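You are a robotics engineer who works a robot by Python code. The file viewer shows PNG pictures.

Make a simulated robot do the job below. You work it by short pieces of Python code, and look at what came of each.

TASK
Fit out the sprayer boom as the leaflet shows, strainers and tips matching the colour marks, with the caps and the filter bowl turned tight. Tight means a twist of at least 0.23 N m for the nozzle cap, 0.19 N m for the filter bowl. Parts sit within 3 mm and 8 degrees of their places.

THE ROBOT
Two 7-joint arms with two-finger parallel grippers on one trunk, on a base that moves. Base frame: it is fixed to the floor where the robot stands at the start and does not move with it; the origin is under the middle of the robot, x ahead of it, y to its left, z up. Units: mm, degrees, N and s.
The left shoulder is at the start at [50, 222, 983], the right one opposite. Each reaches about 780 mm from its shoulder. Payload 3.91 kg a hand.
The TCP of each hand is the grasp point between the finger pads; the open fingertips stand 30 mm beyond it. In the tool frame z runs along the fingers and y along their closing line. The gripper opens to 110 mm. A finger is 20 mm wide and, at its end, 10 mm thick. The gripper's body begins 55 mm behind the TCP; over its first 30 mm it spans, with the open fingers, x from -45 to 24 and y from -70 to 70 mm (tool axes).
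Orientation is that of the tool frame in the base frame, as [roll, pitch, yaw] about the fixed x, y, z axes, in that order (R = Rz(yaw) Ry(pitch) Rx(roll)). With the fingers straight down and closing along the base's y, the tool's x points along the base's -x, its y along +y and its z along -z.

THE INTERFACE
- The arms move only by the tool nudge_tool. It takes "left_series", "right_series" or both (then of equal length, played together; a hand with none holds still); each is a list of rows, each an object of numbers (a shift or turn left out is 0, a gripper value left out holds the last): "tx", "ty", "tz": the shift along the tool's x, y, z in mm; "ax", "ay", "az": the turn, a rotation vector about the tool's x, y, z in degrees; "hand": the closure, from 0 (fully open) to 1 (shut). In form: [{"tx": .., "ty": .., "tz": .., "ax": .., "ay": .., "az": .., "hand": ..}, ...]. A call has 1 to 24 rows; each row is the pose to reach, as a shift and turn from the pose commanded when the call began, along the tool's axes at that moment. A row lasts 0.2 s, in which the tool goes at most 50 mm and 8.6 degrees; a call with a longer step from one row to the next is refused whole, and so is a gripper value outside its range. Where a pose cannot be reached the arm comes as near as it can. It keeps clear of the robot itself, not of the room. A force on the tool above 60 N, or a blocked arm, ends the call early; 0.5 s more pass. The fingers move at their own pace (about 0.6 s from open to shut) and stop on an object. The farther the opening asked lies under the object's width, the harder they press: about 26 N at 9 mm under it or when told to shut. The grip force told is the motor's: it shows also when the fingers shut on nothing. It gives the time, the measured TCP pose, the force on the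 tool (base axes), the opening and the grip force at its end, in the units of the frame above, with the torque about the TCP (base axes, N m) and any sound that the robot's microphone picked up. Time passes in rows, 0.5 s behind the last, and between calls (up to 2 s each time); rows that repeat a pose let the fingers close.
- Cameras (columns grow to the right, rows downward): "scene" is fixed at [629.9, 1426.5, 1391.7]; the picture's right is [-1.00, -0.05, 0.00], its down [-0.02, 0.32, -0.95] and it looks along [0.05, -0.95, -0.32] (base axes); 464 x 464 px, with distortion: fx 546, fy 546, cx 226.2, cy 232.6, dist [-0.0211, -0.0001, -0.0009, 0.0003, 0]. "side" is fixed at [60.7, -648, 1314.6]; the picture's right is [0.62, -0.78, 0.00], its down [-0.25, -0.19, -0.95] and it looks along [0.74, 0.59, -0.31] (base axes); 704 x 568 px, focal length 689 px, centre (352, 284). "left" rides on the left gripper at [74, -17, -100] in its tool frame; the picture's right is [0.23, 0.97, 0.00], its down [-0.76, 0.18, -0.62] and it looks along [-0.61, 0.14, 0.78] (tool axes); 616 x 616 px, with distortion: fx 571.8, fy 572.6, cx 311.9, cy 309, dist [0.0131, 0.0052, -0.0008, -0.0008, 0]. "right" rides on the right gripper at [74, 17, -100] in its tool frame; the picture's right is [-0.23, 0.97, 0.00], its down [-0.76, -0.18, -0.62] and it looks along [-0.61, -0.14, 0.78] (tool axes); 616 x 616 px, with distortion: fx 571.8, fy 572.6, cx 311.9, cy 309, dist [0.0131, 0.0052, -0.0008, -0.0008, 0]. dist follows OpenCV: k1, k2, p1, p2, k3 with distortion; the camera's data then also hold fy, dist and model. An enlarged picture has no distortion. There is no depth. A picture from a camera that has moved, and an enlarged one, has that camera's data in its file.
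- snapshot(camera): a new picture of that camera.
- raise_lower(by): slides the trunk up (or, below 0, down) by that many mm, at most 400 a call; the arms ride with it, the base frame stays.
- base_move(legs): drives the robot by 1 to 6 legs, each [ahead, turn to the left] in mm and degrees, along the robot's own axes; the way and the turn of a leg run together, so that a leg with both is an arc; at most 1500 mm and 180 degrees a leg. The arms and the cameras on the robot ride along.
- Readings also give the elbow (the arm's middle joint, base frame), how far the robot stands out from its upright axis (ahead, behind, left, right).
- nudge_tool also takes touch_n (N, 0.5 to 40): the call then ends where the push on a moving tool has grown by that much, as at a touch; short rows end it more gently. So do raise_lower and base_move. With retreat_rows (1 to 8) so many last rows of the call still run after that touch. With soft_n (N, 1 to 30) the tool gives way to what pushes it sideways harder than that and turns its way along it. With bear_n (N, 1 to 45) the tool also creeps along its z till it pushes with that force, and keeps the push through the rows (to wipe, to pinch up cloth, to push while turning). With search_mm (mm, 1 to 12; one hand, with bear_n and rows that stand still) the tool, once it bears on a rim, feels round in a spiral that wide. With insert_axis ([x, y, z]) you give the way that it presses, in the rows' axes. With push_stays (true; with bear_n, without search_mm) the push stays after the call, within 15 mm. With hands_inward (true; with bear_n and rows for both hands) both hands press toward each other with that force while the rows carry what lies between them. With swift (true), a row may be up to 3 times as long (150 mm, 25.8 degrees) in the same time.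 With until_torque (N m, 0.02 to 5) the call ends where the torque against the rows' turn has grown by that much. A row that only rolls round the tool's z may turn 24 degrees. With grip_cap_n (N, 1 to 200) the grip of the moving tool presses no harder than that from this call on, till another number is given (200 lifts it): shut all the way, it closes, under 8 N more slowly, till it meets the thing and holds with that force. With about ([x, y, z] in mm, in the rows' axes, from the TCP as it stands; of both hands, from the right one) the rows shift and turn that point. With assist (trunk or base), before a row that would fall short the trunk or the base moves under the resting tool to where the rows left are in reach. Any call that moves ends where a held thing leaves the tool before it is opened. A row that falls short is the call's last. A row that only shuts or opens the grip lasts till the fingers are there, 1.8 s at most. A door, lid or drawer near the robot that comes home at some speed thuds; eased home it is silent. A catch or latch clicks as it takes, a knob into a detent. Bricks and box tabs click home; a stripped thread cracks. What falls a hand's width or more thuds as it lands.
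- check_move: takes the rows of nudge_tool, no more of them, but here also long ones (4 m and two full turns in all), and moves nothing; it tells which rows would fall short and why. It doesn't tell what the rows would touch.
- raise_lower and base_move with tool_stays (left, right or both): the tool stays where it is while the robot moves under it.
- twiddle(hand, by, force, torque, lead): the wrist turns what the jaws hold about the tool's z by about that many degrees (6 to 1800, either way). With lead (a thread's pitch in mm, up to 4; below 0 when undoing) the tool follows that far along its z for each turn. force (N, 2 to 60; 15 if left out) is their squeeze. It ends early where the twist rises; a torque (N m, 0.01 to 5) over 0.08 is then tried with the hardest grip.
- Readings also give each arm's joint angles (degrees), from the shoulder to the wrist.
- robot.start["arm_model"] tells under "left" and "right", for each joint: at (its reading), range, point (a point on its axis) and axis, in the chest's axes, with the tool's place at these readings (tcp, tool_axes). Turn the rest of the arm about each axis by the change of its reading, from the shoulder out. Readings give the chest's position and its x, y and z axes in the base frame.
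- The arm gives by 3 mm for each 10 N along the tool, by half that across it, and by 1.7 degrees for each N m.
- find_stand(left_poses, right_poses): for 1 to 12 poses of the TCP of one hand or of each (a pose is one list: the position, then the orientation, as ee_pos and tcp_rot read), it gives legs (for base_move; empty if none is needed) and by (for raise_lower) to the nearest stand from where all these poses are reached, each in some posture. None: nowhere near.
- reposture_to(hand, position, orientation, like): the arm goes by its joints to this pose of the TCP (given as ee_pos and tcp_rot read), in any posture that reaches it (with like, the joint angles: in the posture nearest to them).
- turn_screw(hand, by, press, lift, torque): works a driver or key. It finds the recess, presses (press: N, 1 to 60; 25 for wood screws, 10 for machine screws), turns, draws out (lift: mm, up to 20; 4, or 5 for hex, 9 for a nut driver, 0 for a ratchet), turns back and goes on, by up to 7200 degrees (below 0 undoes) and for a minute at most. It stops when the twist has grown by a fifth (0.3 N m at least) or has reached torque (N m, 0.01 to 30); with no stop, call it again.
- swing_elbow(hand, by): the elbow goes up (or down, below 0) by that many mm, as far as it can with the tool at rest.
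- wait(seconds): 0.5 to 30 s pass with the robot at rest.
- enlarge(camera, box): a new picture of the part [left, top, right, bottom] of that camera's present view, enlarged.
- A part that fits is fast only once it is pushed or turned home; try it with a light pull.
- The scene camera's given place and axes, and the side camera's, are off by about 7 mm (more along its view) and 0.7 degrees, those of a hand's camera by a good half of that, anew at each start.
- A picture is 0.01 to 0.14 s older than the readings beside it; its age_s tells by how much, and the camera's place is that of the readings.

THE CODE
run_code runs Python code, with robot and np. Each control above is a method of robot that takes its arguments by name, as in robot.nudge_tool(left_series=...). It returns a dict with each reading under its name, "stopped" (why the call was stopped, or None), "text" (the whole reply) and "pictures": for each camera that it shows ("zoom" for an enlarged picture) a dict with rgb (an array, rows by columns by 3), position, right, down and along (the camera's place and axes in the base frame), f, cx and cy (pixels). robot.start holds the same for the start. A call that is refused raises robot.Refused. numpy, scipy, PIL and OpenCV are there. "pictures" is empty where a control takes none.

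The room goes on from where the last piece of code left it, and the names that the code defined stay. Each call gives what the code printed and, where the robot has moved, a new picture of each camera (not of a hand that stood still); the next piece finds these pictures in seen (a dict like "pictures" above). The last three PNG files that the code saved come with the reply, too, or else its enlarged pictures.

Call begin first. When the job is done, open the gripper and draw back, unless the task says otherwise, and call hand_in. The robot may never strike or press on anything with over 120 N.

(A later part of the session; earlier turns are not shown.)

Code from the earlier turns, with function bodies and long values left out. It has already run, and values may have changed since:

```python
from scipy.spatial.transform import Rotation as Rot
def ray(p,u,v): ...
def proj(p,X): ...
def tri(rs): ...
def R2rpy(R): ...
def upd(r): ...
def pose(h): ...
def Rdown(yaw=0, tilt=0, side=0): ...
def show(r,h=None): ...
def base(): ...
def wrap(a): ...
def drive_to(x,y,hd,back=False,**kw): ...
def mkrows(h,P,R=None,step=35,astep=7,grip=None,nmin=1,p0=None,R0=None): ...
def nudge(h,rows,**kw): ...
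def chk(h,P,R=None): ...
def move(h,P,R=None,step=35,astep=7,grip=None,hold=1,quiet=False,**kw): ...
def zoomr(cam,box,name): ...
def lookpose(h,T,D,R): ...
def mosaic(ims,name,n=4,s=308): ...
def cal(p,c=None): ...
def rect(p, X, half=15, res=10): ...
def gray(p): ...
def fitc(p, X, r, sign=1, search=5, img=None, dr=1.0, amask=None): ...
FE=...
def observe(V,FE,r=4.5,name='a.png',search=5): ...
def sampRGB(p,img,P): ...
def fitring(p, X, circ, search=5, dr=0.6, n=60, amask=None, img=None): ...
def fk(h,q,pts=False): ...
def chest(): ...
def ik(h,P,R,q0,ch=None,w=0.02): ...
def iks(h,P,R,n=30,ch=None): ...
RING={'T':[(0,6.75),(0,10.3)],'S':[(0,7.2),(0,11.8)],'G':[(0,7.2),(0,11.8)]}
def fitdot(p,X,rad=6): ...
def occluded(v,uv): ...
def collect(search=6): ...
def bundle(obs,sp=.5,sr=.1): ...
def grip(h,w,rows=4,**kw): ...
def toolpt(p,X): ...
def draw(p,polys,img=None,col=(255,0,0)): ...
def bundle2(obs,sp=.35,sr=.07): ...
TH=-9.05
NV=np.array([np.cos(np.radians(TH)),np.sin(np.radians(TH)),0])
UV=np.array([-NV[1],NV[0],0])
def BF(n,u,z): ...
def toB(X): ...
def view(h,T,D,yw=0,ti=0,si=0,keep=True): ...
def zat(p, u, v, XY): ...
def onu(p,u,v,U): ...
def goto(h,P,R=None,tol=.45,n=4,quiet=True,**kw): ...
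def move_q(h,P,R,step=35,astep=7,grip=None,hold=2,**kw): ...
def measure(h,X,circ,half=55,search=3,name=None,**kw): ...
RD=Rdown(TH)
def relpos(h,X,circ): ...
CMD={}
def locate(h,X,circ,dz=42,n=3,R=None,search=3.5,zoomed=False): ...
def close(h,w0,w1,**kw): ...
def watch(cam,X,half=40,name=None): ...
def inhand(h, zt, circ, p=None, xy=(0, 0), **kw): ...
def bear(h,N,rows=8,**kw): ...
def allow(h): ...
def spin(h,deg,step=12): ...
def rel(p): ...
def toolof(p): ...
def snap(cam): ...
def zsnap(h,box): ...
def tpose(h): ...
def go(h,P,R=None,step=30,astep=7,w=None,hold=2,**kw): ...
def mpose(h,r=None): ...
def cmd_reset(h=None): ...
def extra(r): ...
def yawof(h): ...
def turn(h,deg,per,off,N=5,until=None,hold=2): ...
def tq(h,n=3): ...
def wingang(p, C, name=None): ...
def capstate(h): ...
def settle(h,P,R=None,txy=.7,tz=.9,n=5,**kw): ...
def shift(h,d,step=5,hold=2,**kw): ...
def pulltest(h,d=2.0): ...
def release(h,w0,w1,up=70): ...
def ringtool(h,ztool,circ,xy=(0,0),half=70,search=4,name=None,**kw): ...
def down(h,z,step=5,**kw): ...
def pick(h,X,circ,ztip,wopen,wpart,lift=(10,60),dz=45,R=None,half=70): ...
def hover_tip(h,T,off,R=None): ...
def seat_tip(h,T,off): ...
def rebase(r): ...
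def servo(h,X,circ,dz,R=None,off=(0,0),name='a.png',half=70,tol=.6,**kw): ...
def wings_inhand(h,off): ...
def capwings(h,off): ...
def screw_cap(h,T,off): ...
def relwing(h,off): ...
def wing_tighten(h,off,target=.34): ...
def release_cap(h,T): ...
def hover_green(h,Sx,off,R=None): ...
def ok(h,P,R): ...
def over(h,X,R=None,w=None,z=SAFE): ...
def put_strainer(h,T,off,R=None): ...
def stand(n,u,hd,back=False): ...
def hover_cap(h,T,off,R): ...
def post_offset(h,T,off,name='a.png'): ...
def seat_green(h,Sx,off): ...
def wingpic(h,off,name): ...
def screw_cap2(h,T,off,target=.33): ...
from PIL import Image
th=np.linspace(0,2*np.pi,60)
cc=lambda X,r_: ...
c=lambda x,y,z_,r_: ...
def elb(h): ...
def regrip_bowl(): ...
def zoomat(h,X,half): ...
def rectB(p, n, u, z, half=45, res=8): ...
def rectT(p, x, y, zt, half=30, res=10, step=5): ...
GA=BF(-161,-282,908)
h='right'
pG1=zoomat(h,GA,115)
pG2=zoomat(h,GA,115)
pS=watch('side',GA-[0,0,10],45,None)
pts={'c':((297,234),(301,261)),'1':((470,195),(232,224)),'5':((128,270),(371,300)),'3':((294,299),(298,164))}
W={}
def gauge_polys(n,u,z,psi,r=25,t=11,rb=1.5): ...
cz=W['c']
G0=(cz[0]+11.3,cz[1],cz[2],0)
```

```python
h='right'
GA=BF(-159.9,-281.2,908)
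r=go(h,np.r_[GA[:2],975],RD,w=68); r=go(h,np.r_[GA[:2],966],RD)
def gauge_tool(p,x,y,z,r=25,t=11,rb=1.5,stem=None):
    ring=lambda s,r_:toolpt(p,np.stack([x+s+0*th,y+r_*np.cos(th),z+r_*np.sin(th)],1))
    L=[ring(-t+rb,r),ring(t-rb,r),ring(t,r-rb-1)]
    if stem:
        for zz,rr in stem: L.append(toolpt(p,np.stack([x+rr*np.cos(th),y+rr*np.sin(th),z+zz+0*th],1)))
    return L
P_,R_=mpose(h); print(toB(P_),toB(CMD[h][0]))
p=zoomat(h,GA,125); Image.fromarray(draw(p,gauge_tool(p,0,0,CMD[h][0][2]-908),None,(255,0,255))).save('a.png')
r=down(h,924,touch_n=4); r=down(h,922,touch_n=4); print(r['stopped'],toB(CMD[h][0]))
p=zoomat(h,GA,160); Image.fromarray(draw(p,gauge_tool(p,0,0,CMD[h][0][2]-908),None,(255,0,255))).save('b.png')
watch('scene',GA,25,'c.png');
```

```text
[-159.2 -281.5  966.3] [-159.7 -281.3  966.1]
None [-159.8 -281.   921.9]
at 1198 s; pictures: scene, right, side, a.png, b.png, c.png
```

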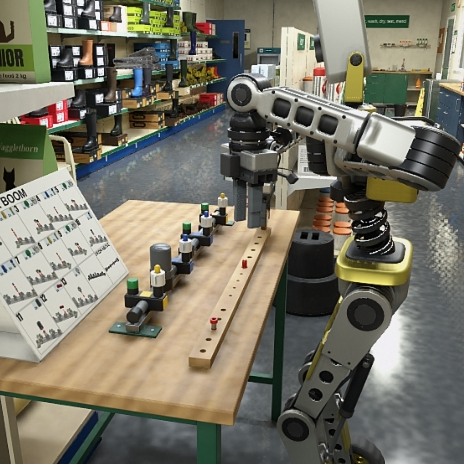

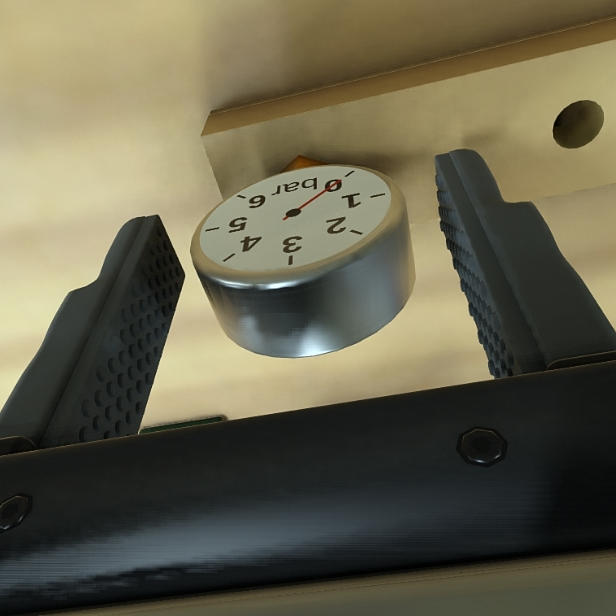

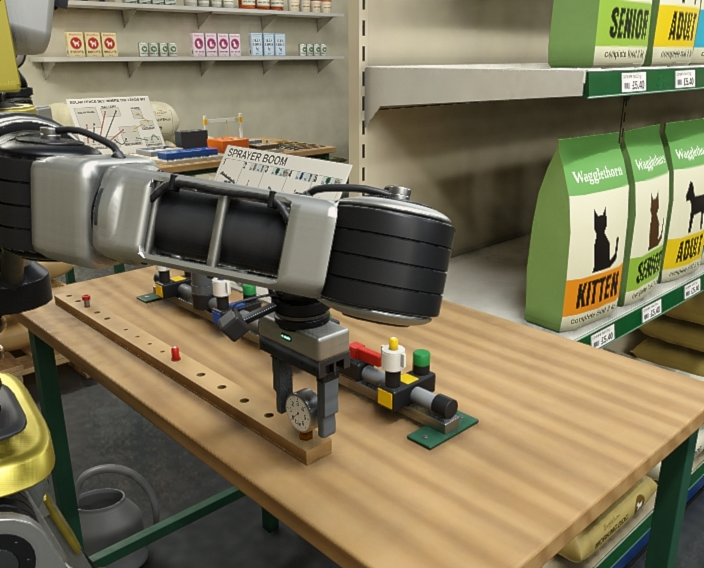

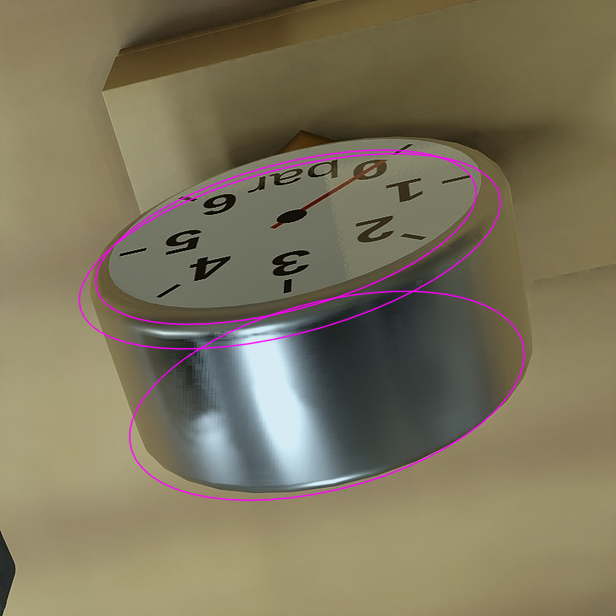

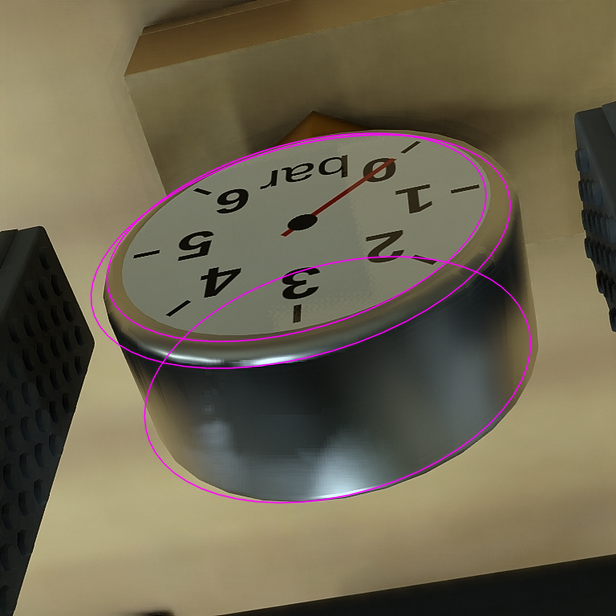

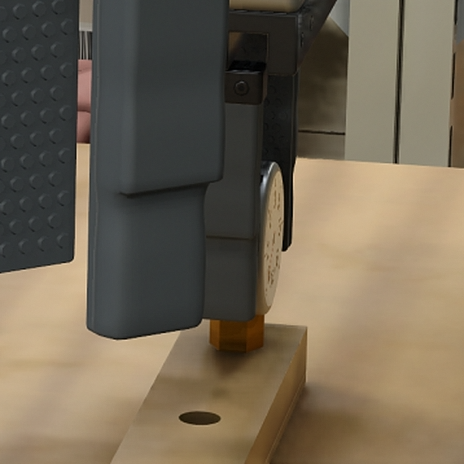

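```python
h='right'
r=shift(h,CMD[h][1]@np.array([0,1.1,0])+[0,0,2]); r=shift(h,[0,0,-2])
zg=(CMD[h][0][2]+mpose(h)[0][2])/2; print(toB(CMD[h][0]),toB(mpose(h)[0]))
r=close(h,64,37)
r=shift(h,[0,0,8],step=2,touch_n=10); print(r[h+'_wrist_force'],r[h+'_gripper_width'],r['stopped'])
if not r['stopped']:
    r=shift(h,[0,0,22],step=4,touch_n=10); print(r[h+'_wrist_force'],r[h+'_gripper_width'],r['stopped'])
ztG=zg-908
p=zoomat(h,CMD[h][0]-[0,0,25],160); Image.fromarray(draw(p,gauge_tool(p,0,0,ztG),None,(255,0,255))).save('a.png')
watch('side',GA+[0,0,0],55,'c.png');watch('scene',GA+[0,0,0],28,'b.png');
```

```text
[-160.  -279.9  921.7] [-159.2 -279.9  920.9]
closed w 48.6 g 26.2 F [-0.1, 0.1, -0.1] T [0.04, 0.02, -0.01] None
[0.3, 0.1, -0.7] 48.6 None
[-1.1, -1.3, -0.1] 48.6 None
at 1205 s; pictures: scene, right, side, a.png, c.png, b.png
```

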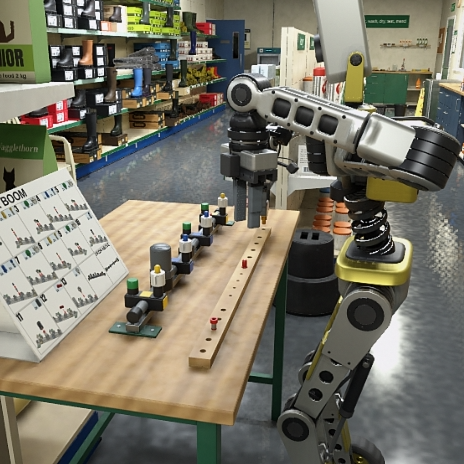

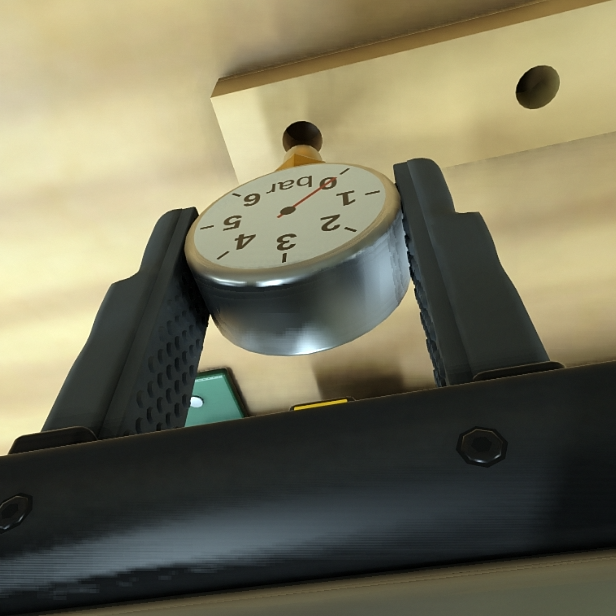

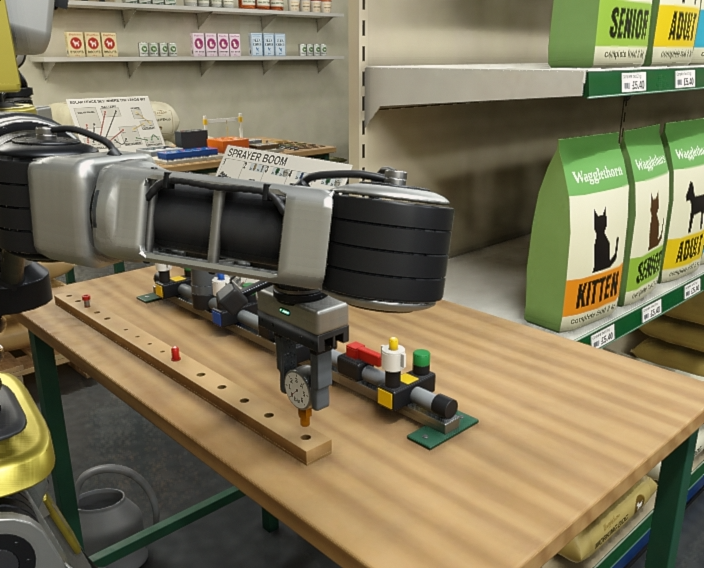

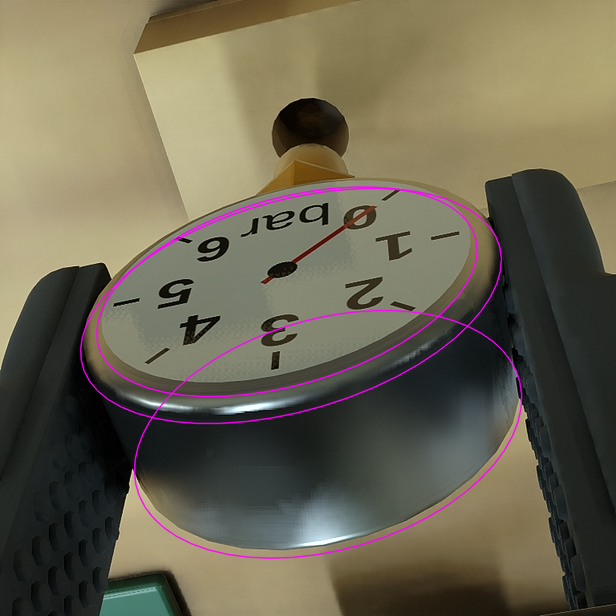

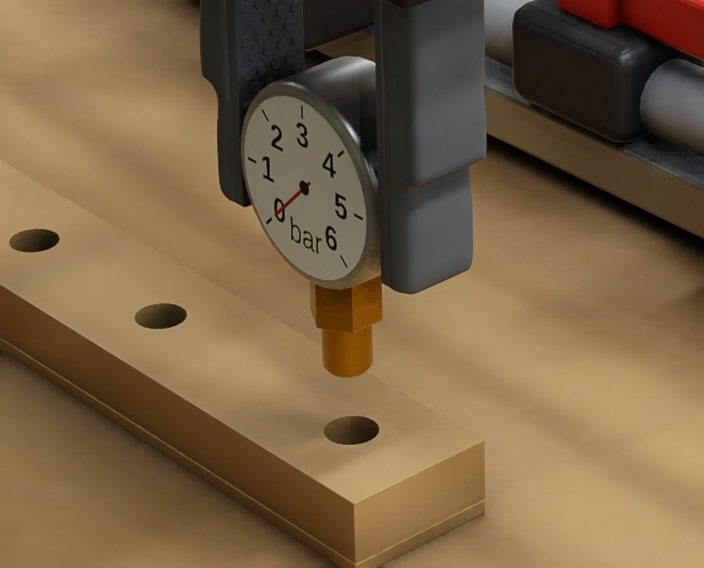

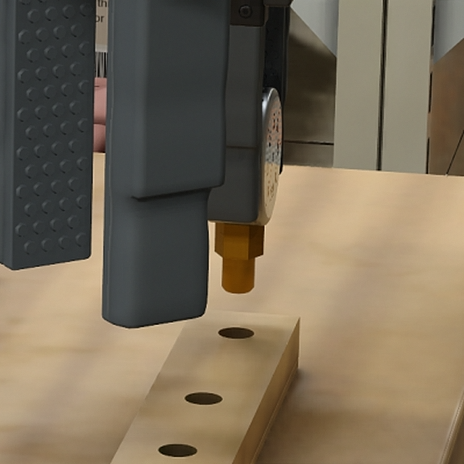

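```python
h='right'
r=shift(h,[0,0,15],step=5)
m,rs,q=ringtool(h,CMD[h][0][2]-868.3,[(0,6.0)],name='a.png',half=45); print(m,rs,q)
p0=snap(h); uv=proj(cal(p0),toolpt(p0,[3,0,64]))[0]
p=zsnap(h,[uv[0]-45,uv[1]-45,uv[0]+45,uv[1]+45])
Image.fromarray(draw(p,[c(0.8,0,66,5.5)],None,(255,0,255))).save('b.png')
watch('side',GA+[0,0,-20],35,'c.png');
print(RING['G'],toB(FE['G']))
```

```text
[-1.2  0.7 98.5] [6.3] 0.5
[(0, 7.2), (0, 11.8)] [  0.   0. 918.]
at 1207 s; pictures: scene, right, side, a.png, b.png, c.png
```

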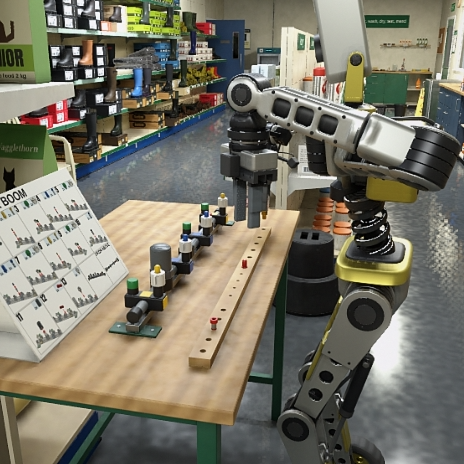

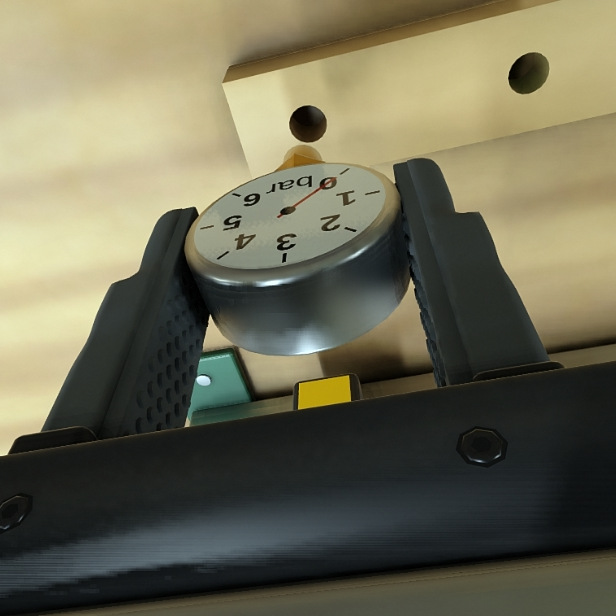

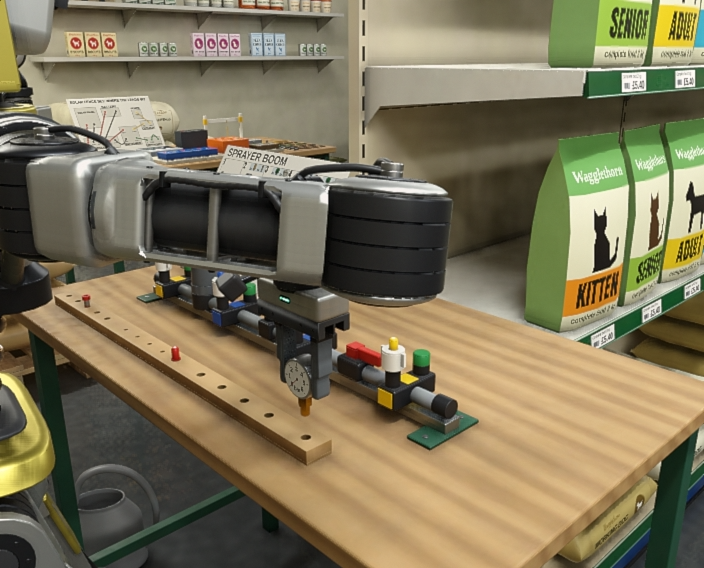

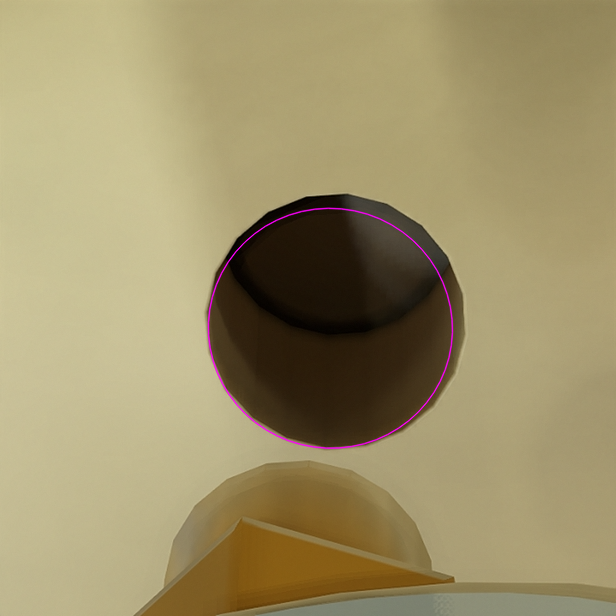

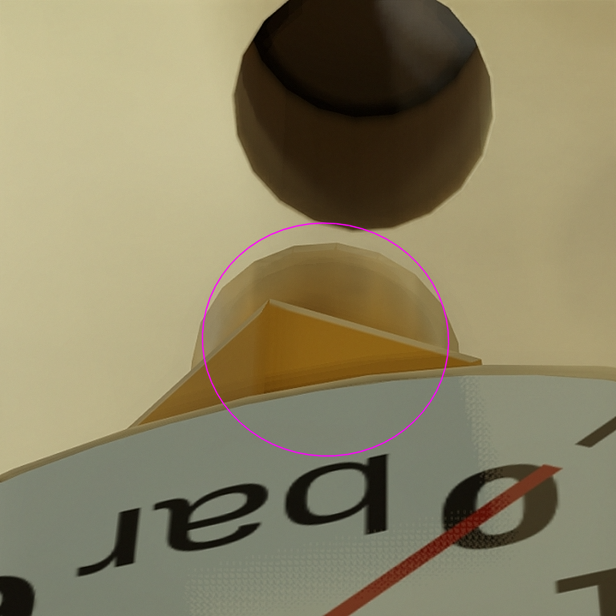

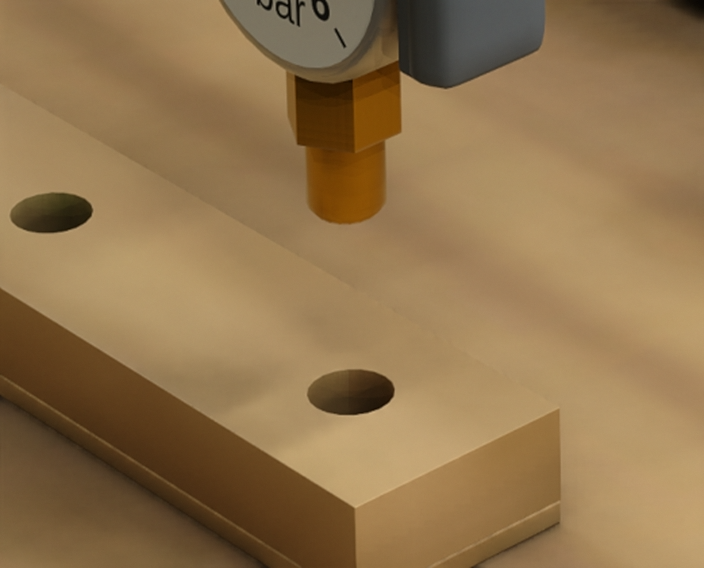

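```python
h='right'
offG=np.array([0.1,-0.2]); ZG=67.
P=CMD[h][0].copy(); go(h,[P[0],P[1],1085],step=20)
ok(h,BF(0,0,1085),RD); r=go(h,BF(0,0,1085),RD)
GP=BF(0,0,918)
r=go(h,BF(0,0,1035),RD,step=15)
servo(h,GP,RING['G'],105,off=offG,half=55,tol=0.5)
r=down(h,918+ZG+4,touch_n=3); print(r['stopped'],toB(CMD[h][0]))
watch('scene',GP+[0,0,8],20,'b.png'); watch('side',GP+[0,0,8],25,'c.png');
```

```text
servo [0.63, 0.26] [7.29, 11.82] 0.69
  servo [-0.35, -0.08] [7.27, 11.82] 0.64
  at [  -0.7    0.5 1025.5]
None [ -0.3   0.6 988.8]
at 1217 s; pictures: scene, right, side, a.png, b.png, c.png
```

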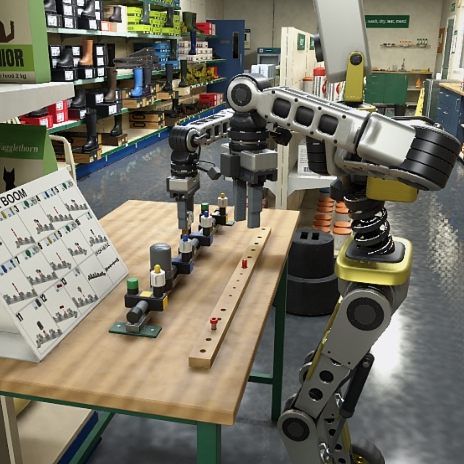

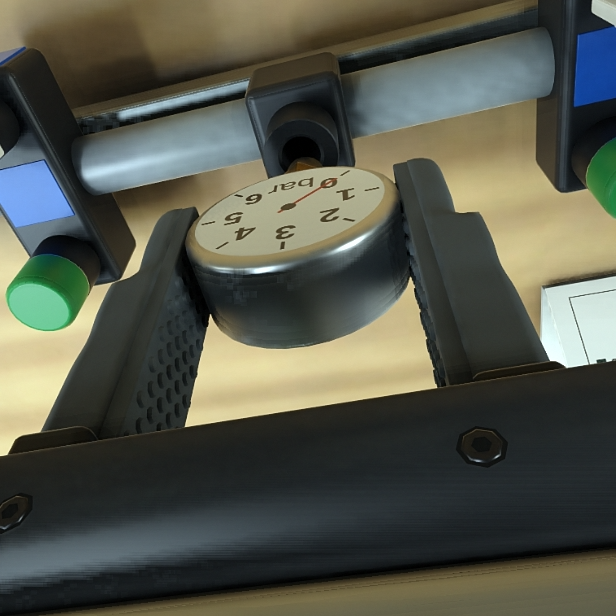

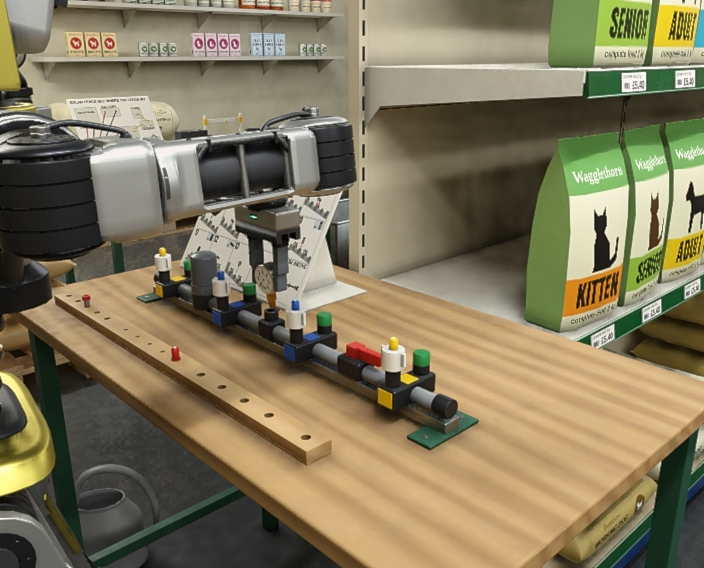

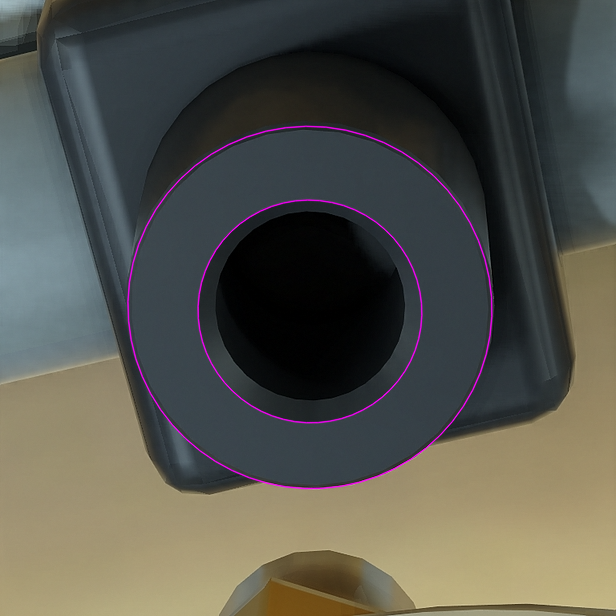

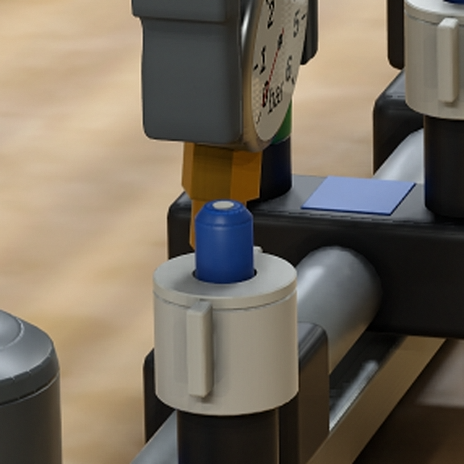

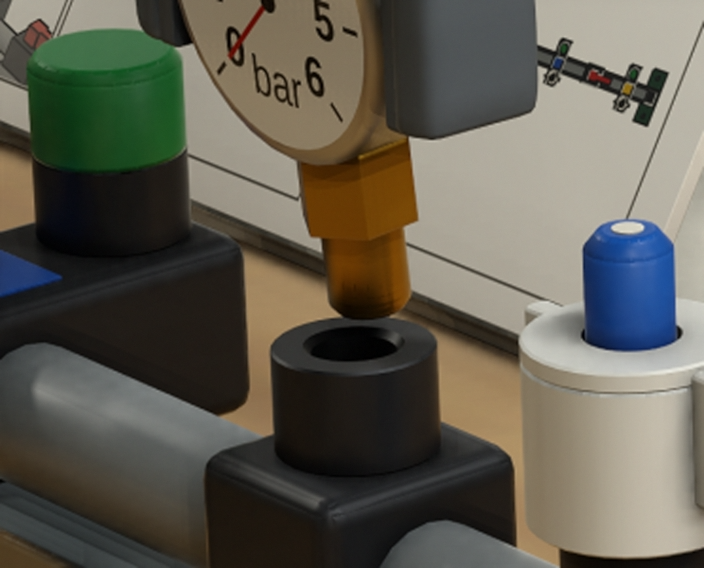

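```python
h='right'
r=shift(h,[0,0,6],step=3)
ims=[]
for i in range(3):
    p=zsnap(h,[180,130,420,370]); ims.append(p['rgb'])
    r=upd(robot.wait(seconds=3)); print(r[h+'_gripper_width'],r[h+'_finger_force'],r[h+'_wrist_force'],r[h+'_torque'])
Image.fromarray(np.hstack([ims[0],ims[2]])).save('a.png')
watch('scene',GP+[0,0,35],25,'b.png'); watch('side',GP+[0,0,35],35,'c.png');
```

```text
48.4 25.9 [-0.6, 1.0, 0.2] [0.01, -0.06, -0.02]
48.4 25.9 [-0.6, 0.4, -1.0] [0.01, -0.01, 0.02]
48.4 26.3 [-0.3, 0.7, -0.6] [0.0, 0.02, -0.02]
at 1227 s; pictures: scene, right, side, a.png, b.png, c.png
```

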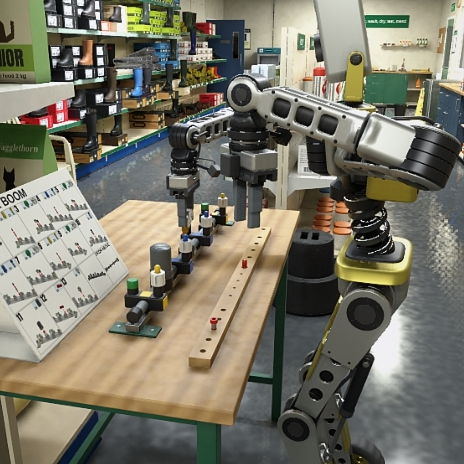

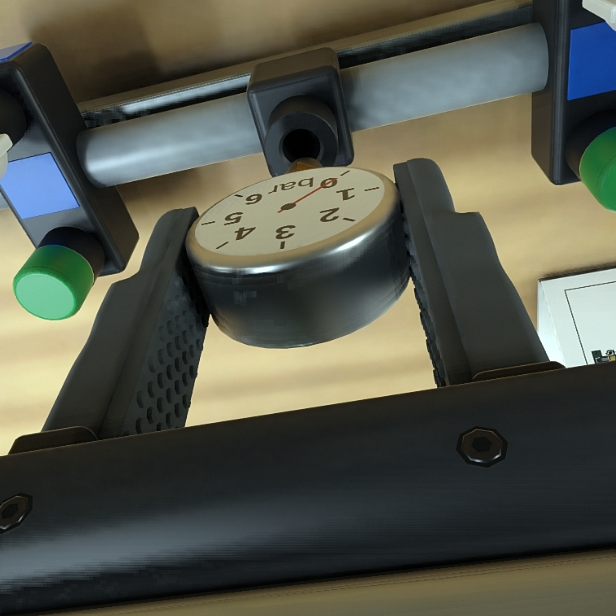

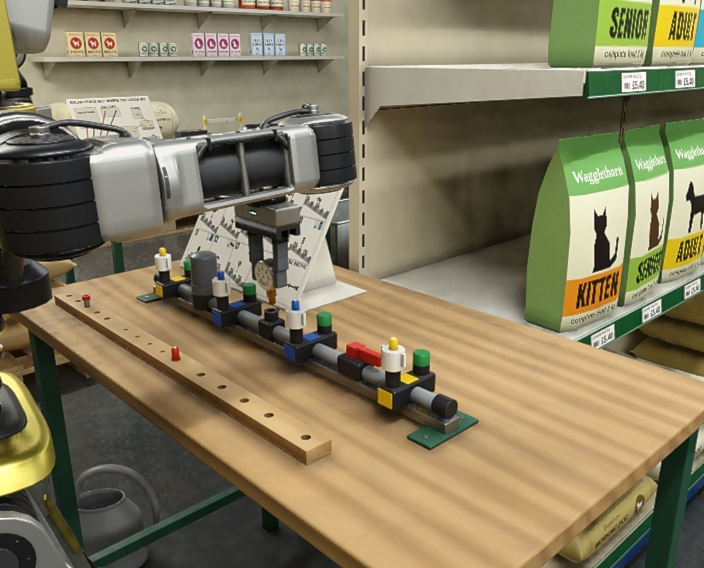

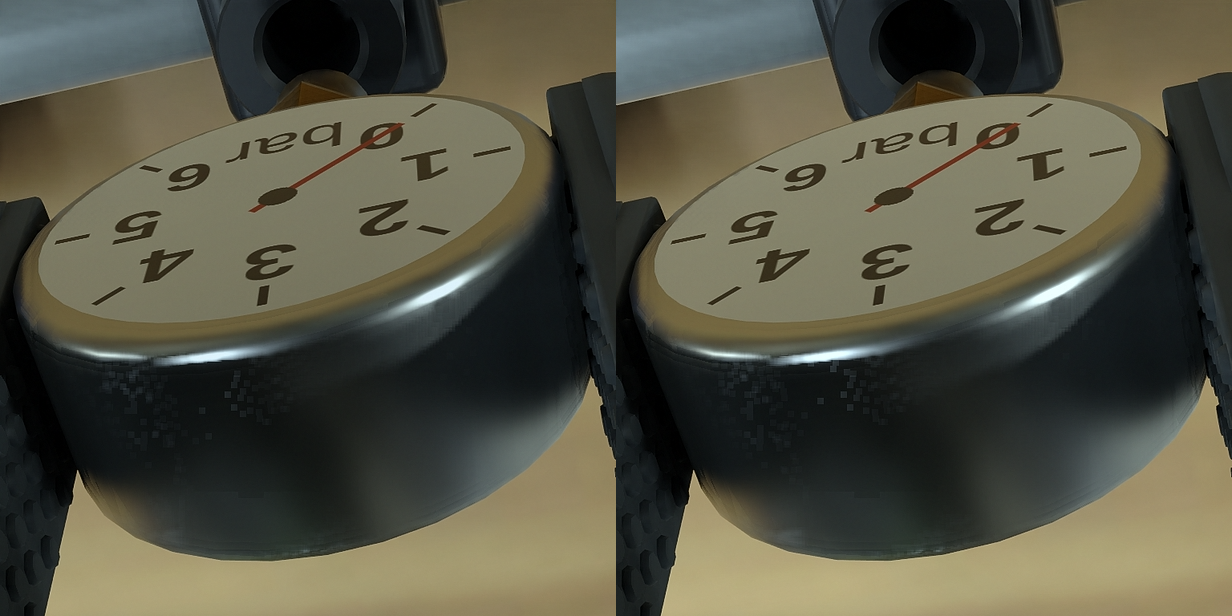

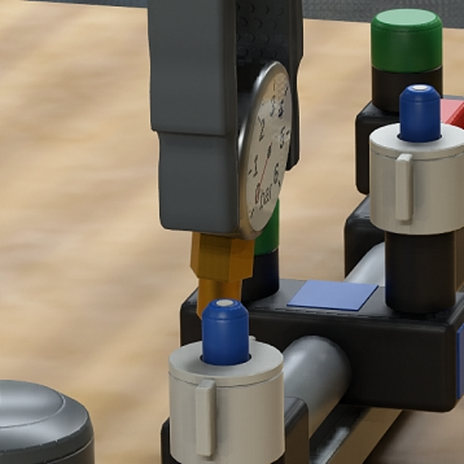

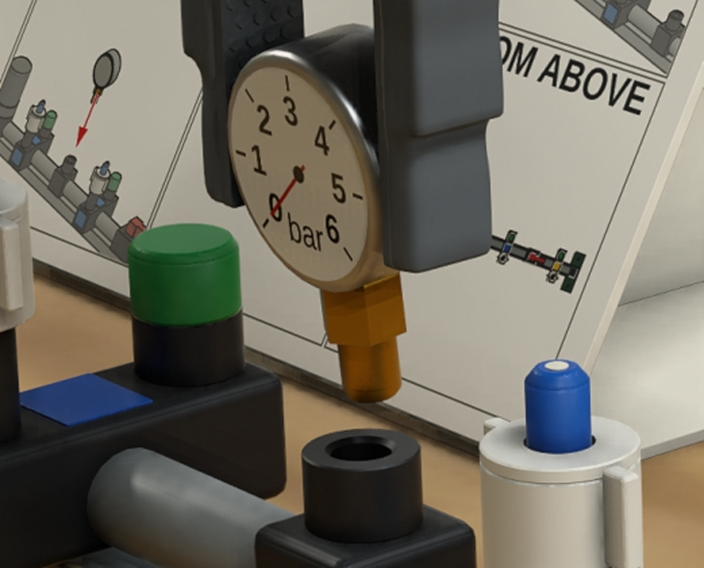

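```python
from scipy.optimize import least_squares
h='right'
def dial_ticks(p,guess):
    # refine: outer end of each tick stays as given
    return np.array(guess,float)
def gauge_pose(p,uv,rt=20.7):
    ang=np.radians([225,180,135,90,45,0,-45])
    # gauge frame = tool frame when upright: dial at x=+11.2, dial right = -y, up = -z
    M=np.stack([11.2+0*ang,-rt*np.cos(ang),-rt*np.sin(ang)],1)
    def f(x):
        R_=Rot.from_rotvec(x[3:],degrees=True).as_matrix()
        return (proj(cal(p),toolpt(p,x[:3]+M@R_.T))-uv).ravel()
    s=least_squares(f,[0,0,14,0,0,0]); return s.x,np.abs(s.fun).max()
p=zsnap(h,[180,130,420,370])
uv=np.array([(436,104),(510,149),(449,232),(263,304),(95,304),(56,242),(142,166)],float)
for rt in (20.3,20.7,21):
    x,e=gauge_pose(p,uv,rt); Rg=Rot.from_rotvec(x[3:],degrees=True).as_matrix(); print(rt,np.round(x,2).tolist(),round(e,2),'tip',np.round(x[:3]+Rg@[0,0,53.5],2))
uv2=np.array([(413,167),(470,195),(426,251),(294,299),(167,307),(128,270),(184,218)],float)
x2,e2=gauge_pose(pG2,uv2); print('in the rail',np.round(x2,2).tolist(),e2,toB(toolpt(pG2,x2[:3])))
```

```text
20.3 [1.46, 0.51, 13.17, 0.18, -5.21, 0.03] 1.01 tip [-3.4  0.3 66.5]
20.7 [0.31, 0.13, 15.41, 0.18, -5.21, 0.03] 1.01 tip [-4.5 -0.  68.7]
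21 [-0.55, -0.15, 17.1, 0.18, -5.21, 0.03] 1.01 tip [-5.4 -0.3 70.4]
Traceback (most recent call last):
  File "code162", line 19, in <module>
    x2,e2=gauge_pose(pG2,uv2); print('in the rail',np.round(x2,2).tolist(),e2,toB(toolpt(pG2,x2[:3])))
                                                                              ~~~^^^^^^^^^^^^^^^^^^^^
  File "code25", line 5, in toB
    def toB(X): d=np.array(X)-B0; return np.array([d@NV,d@UV,d[2]])
                                                             ~^^^
IndexError: index 2 is out of bounds for axis 0 with size 1
at 1227 s; pictures: 2481_zoom.png
```

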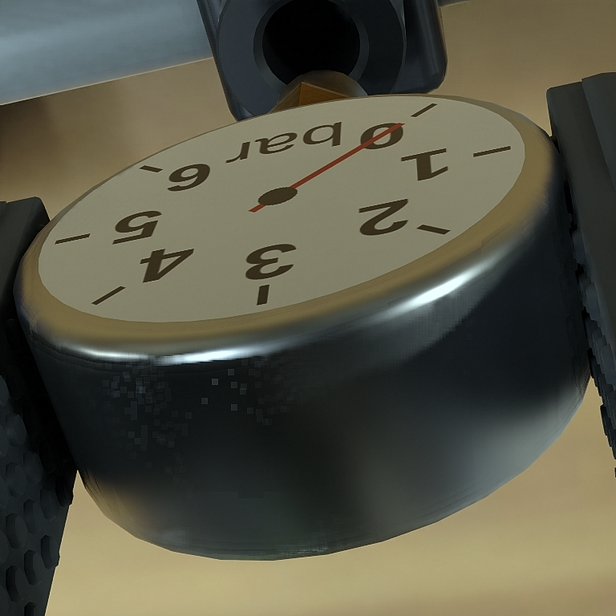

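```python
h='right'
RGt=RD@Rot.from_euler('y',5.2,degrees=True).as_matrix()
tipT=np.array([-3.7,0.1,67.])
GPm=BF(-0.5,0.5,918)
r=go(h,GPm+[0,0,10]-RGt@tipT,RGt,step=3,astep=1.5); r=go(h,GPm+[0,0,5]-RGt@tipT,RGt,step=2,touch_n=3)
print(r['stopped'],toB(CMD[h][0]+CMD[h][1]@tipT))
p=zsnap(h,[180,130,420,370]); Image.fromarray(p['rgb']).save('a.png')
watch('scene',GP+[0,0,15],20,'b.png'); watch('side',GP+[0,0,8],25,'c.png');
```

```text
None [ -0.5   0.7 923. ]
at 1229 s; pictures: scene, right, side, a.png, b.png, c.png
```

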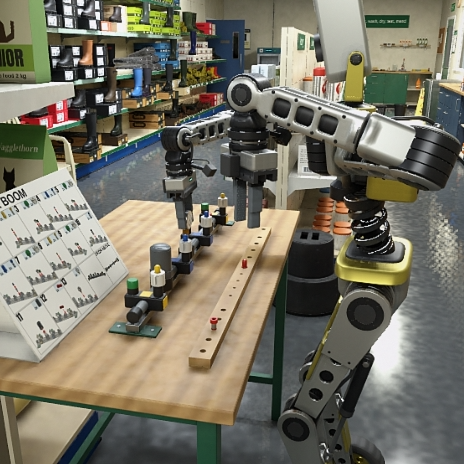

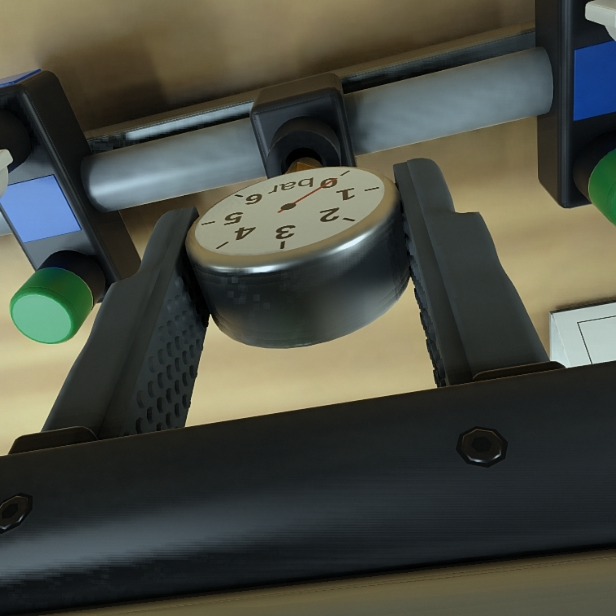

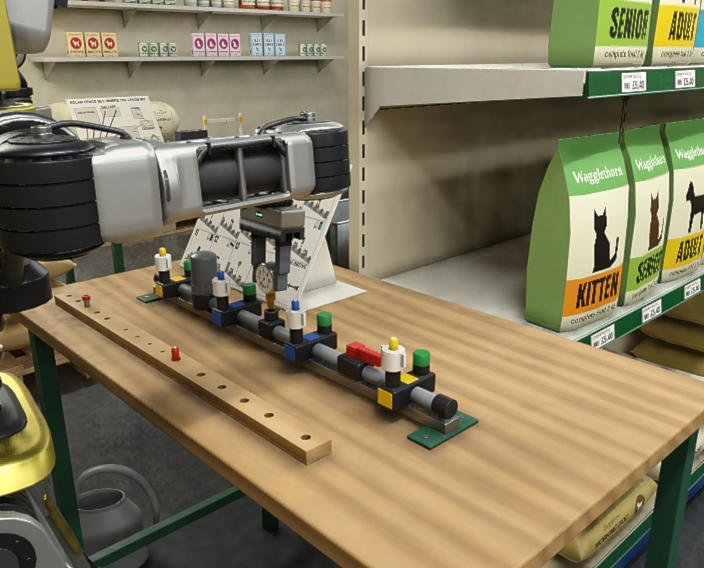

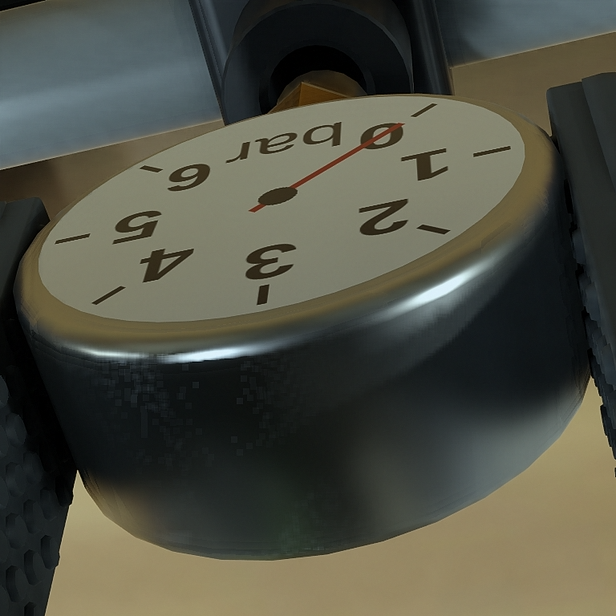

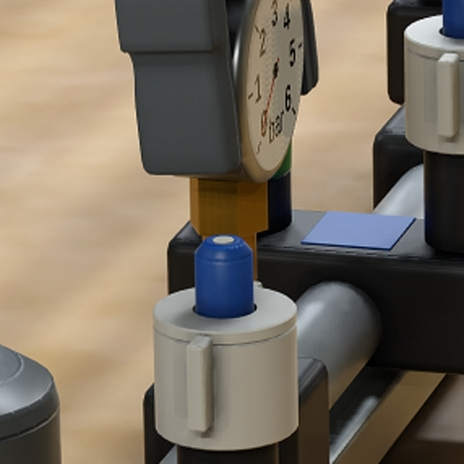

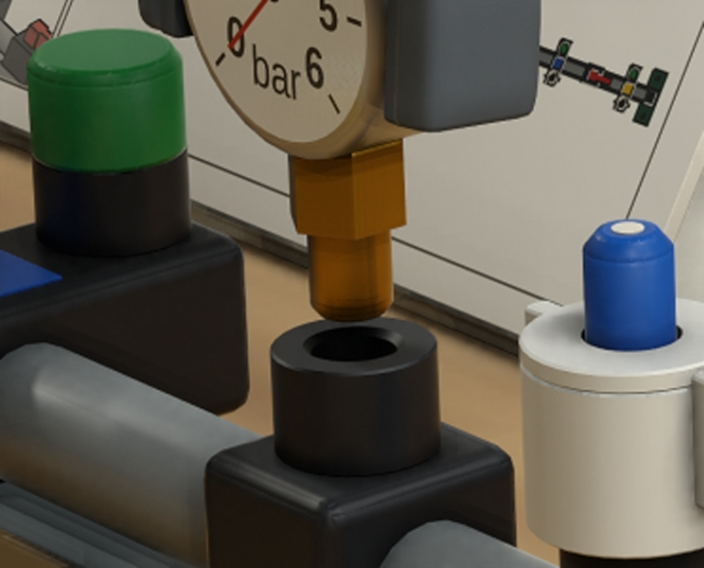

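```python
h='right'
tipz=lambda: (CMD[h][0]+CMD[h][1]@tipT)[2]
r=shift(h,[0,0,-21],step=1.2,touch_n=3); print(r['stopped'],toB(CMD[h][0]+CMD[h][1]@tipT),r[h+'_wrist_force'],r[h+'_torque'],extra(r))
p=zsnap(h,[180,130,420,370]); Image.fromarray(p['rgb']).save('a.png')
watch('scene',GP+[0,0,15],20,'b.png'); watch('side',GP+[0,0,8],25,'c.png');
```

```text
STOP stopped in row 19 (right hand): the force on the tool changed by as much as was asked; the commanded pose now lies on the row's line, as far along as the tool got []
stopped in row 19 (right hand): the force on the tool changed by as much as was asked; the commanded pose now lies on the row's line, as far along as the tool got [  0.    0.1 903.2] [-0.5, 0.1, 0.7] [0.01, -0.02, -0.05] ['heard: snap', "stopped in row 19 (right hand): the force on the tool changed by as much as was asked; the commanded pose now lies on the row's line, as far along as the tool got"]
at 1233 s; pictures: scene, right, side, a.png, b.png, c.png
```

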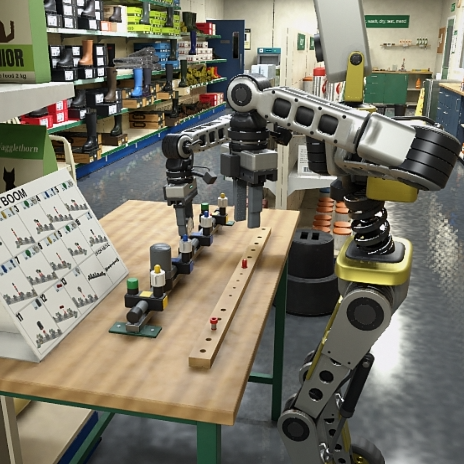

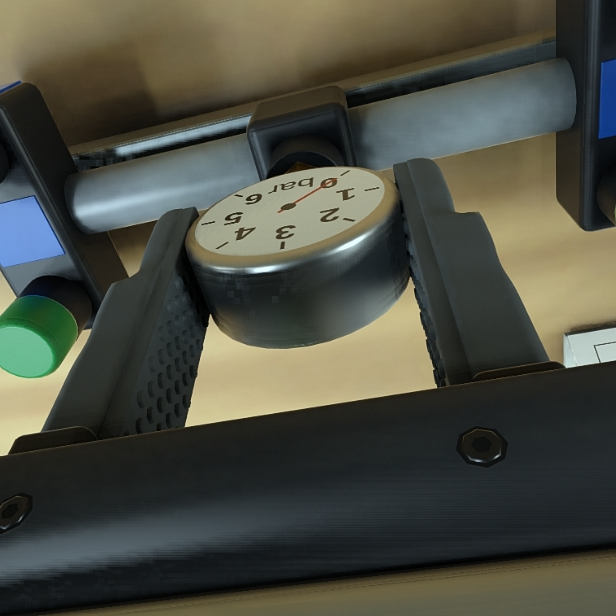

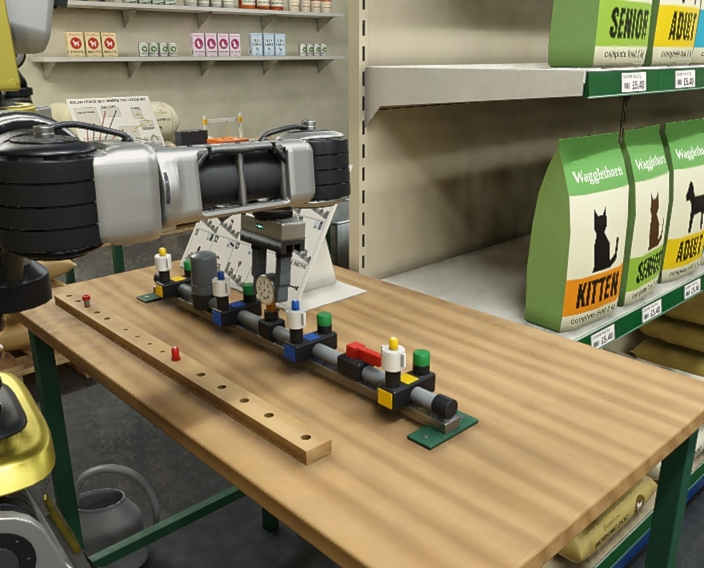

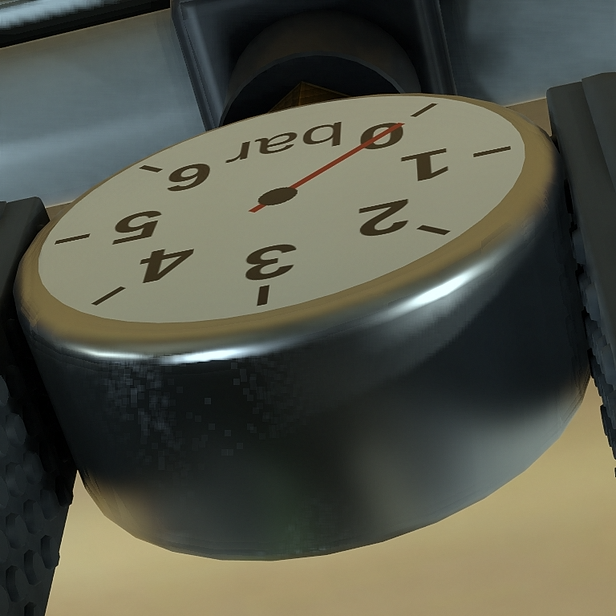

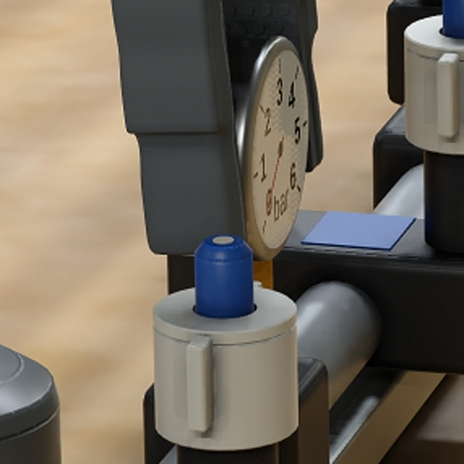

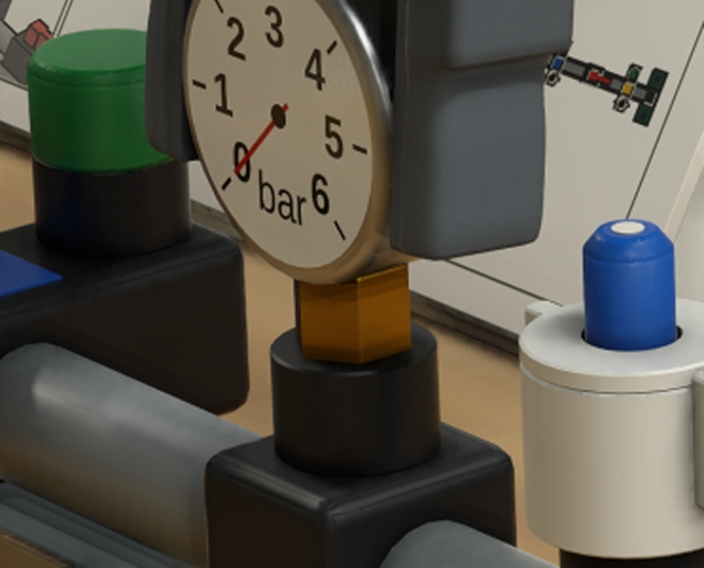

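```python
h='right'
dv=CMD[h][1].T@np.array([0,0,-1.])
def vrow(d): return {'tx':float(dv[0]*d),'ty':float(dv[1]*d),'tz':float(dv[2]*d)}
for i in range(5):
    r=nudge(h,[vrow(1.5)]*3); f=r[h+'_wrist_force'][2]; print('push',i,r[h+'_wrist_force'],round(mpose(h)[0][2],1),extra(r))
    if f>8: break
for i in range(10):
    r=nudge(h,[vrow(-1.5)]*3); f=r[h+'_wrist_force'][2]; print('pull',i,r[h+'_wrist_force'],round(mpose(h)[0][2],1),extra(r))
    if f<-3.5: break
for i in range(5):
    r=nudge(h,[vrow(1.5)]*3); f=r[h+'_wrist_force'][2]; print('push',i,r[h+'_wrist_force'],round(mpose(h)[0][2],1),extra(r))
    if f>2: break
watch('side',GP+[0,0,8],25,'b.png')
release(h,46,70,up=90)
watch('side',GP+[0,0,25],35,'c.png'); watch('scene',GP+[0,0,25],25,'a.png');
```

```text
push 0 [-3.3, -2.0, 6.1] 970.2 []
push 1 [-1.1, -2.0, 7.4] 970.2 []
push 2 [-1.5, -2.9, 8.9] 970.2 []
pull 0 [-1.5, -0.8, 5.6] 970.2 []
pull 1 [-1.1, 0.1, 3.2] 970.1 []
pull 2 [-3.3, -0.7, 0.6] 970.2 []
pull 3 [-2.8, 0.4, -2.0] 971.2 []
pull 4 [-0.1, 0.9, -5.8] 971.2 []
push 0 [0.2, 0.1, -3.8] 971.1 []
push 1 [-2.9, -0.1, 1.0] 971.2 []
push 2 [-1.4, -1.2, 3.7] 970.8 []
at 1245 s; pictures: scene, right, side, b.png, c.png, a.png
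```

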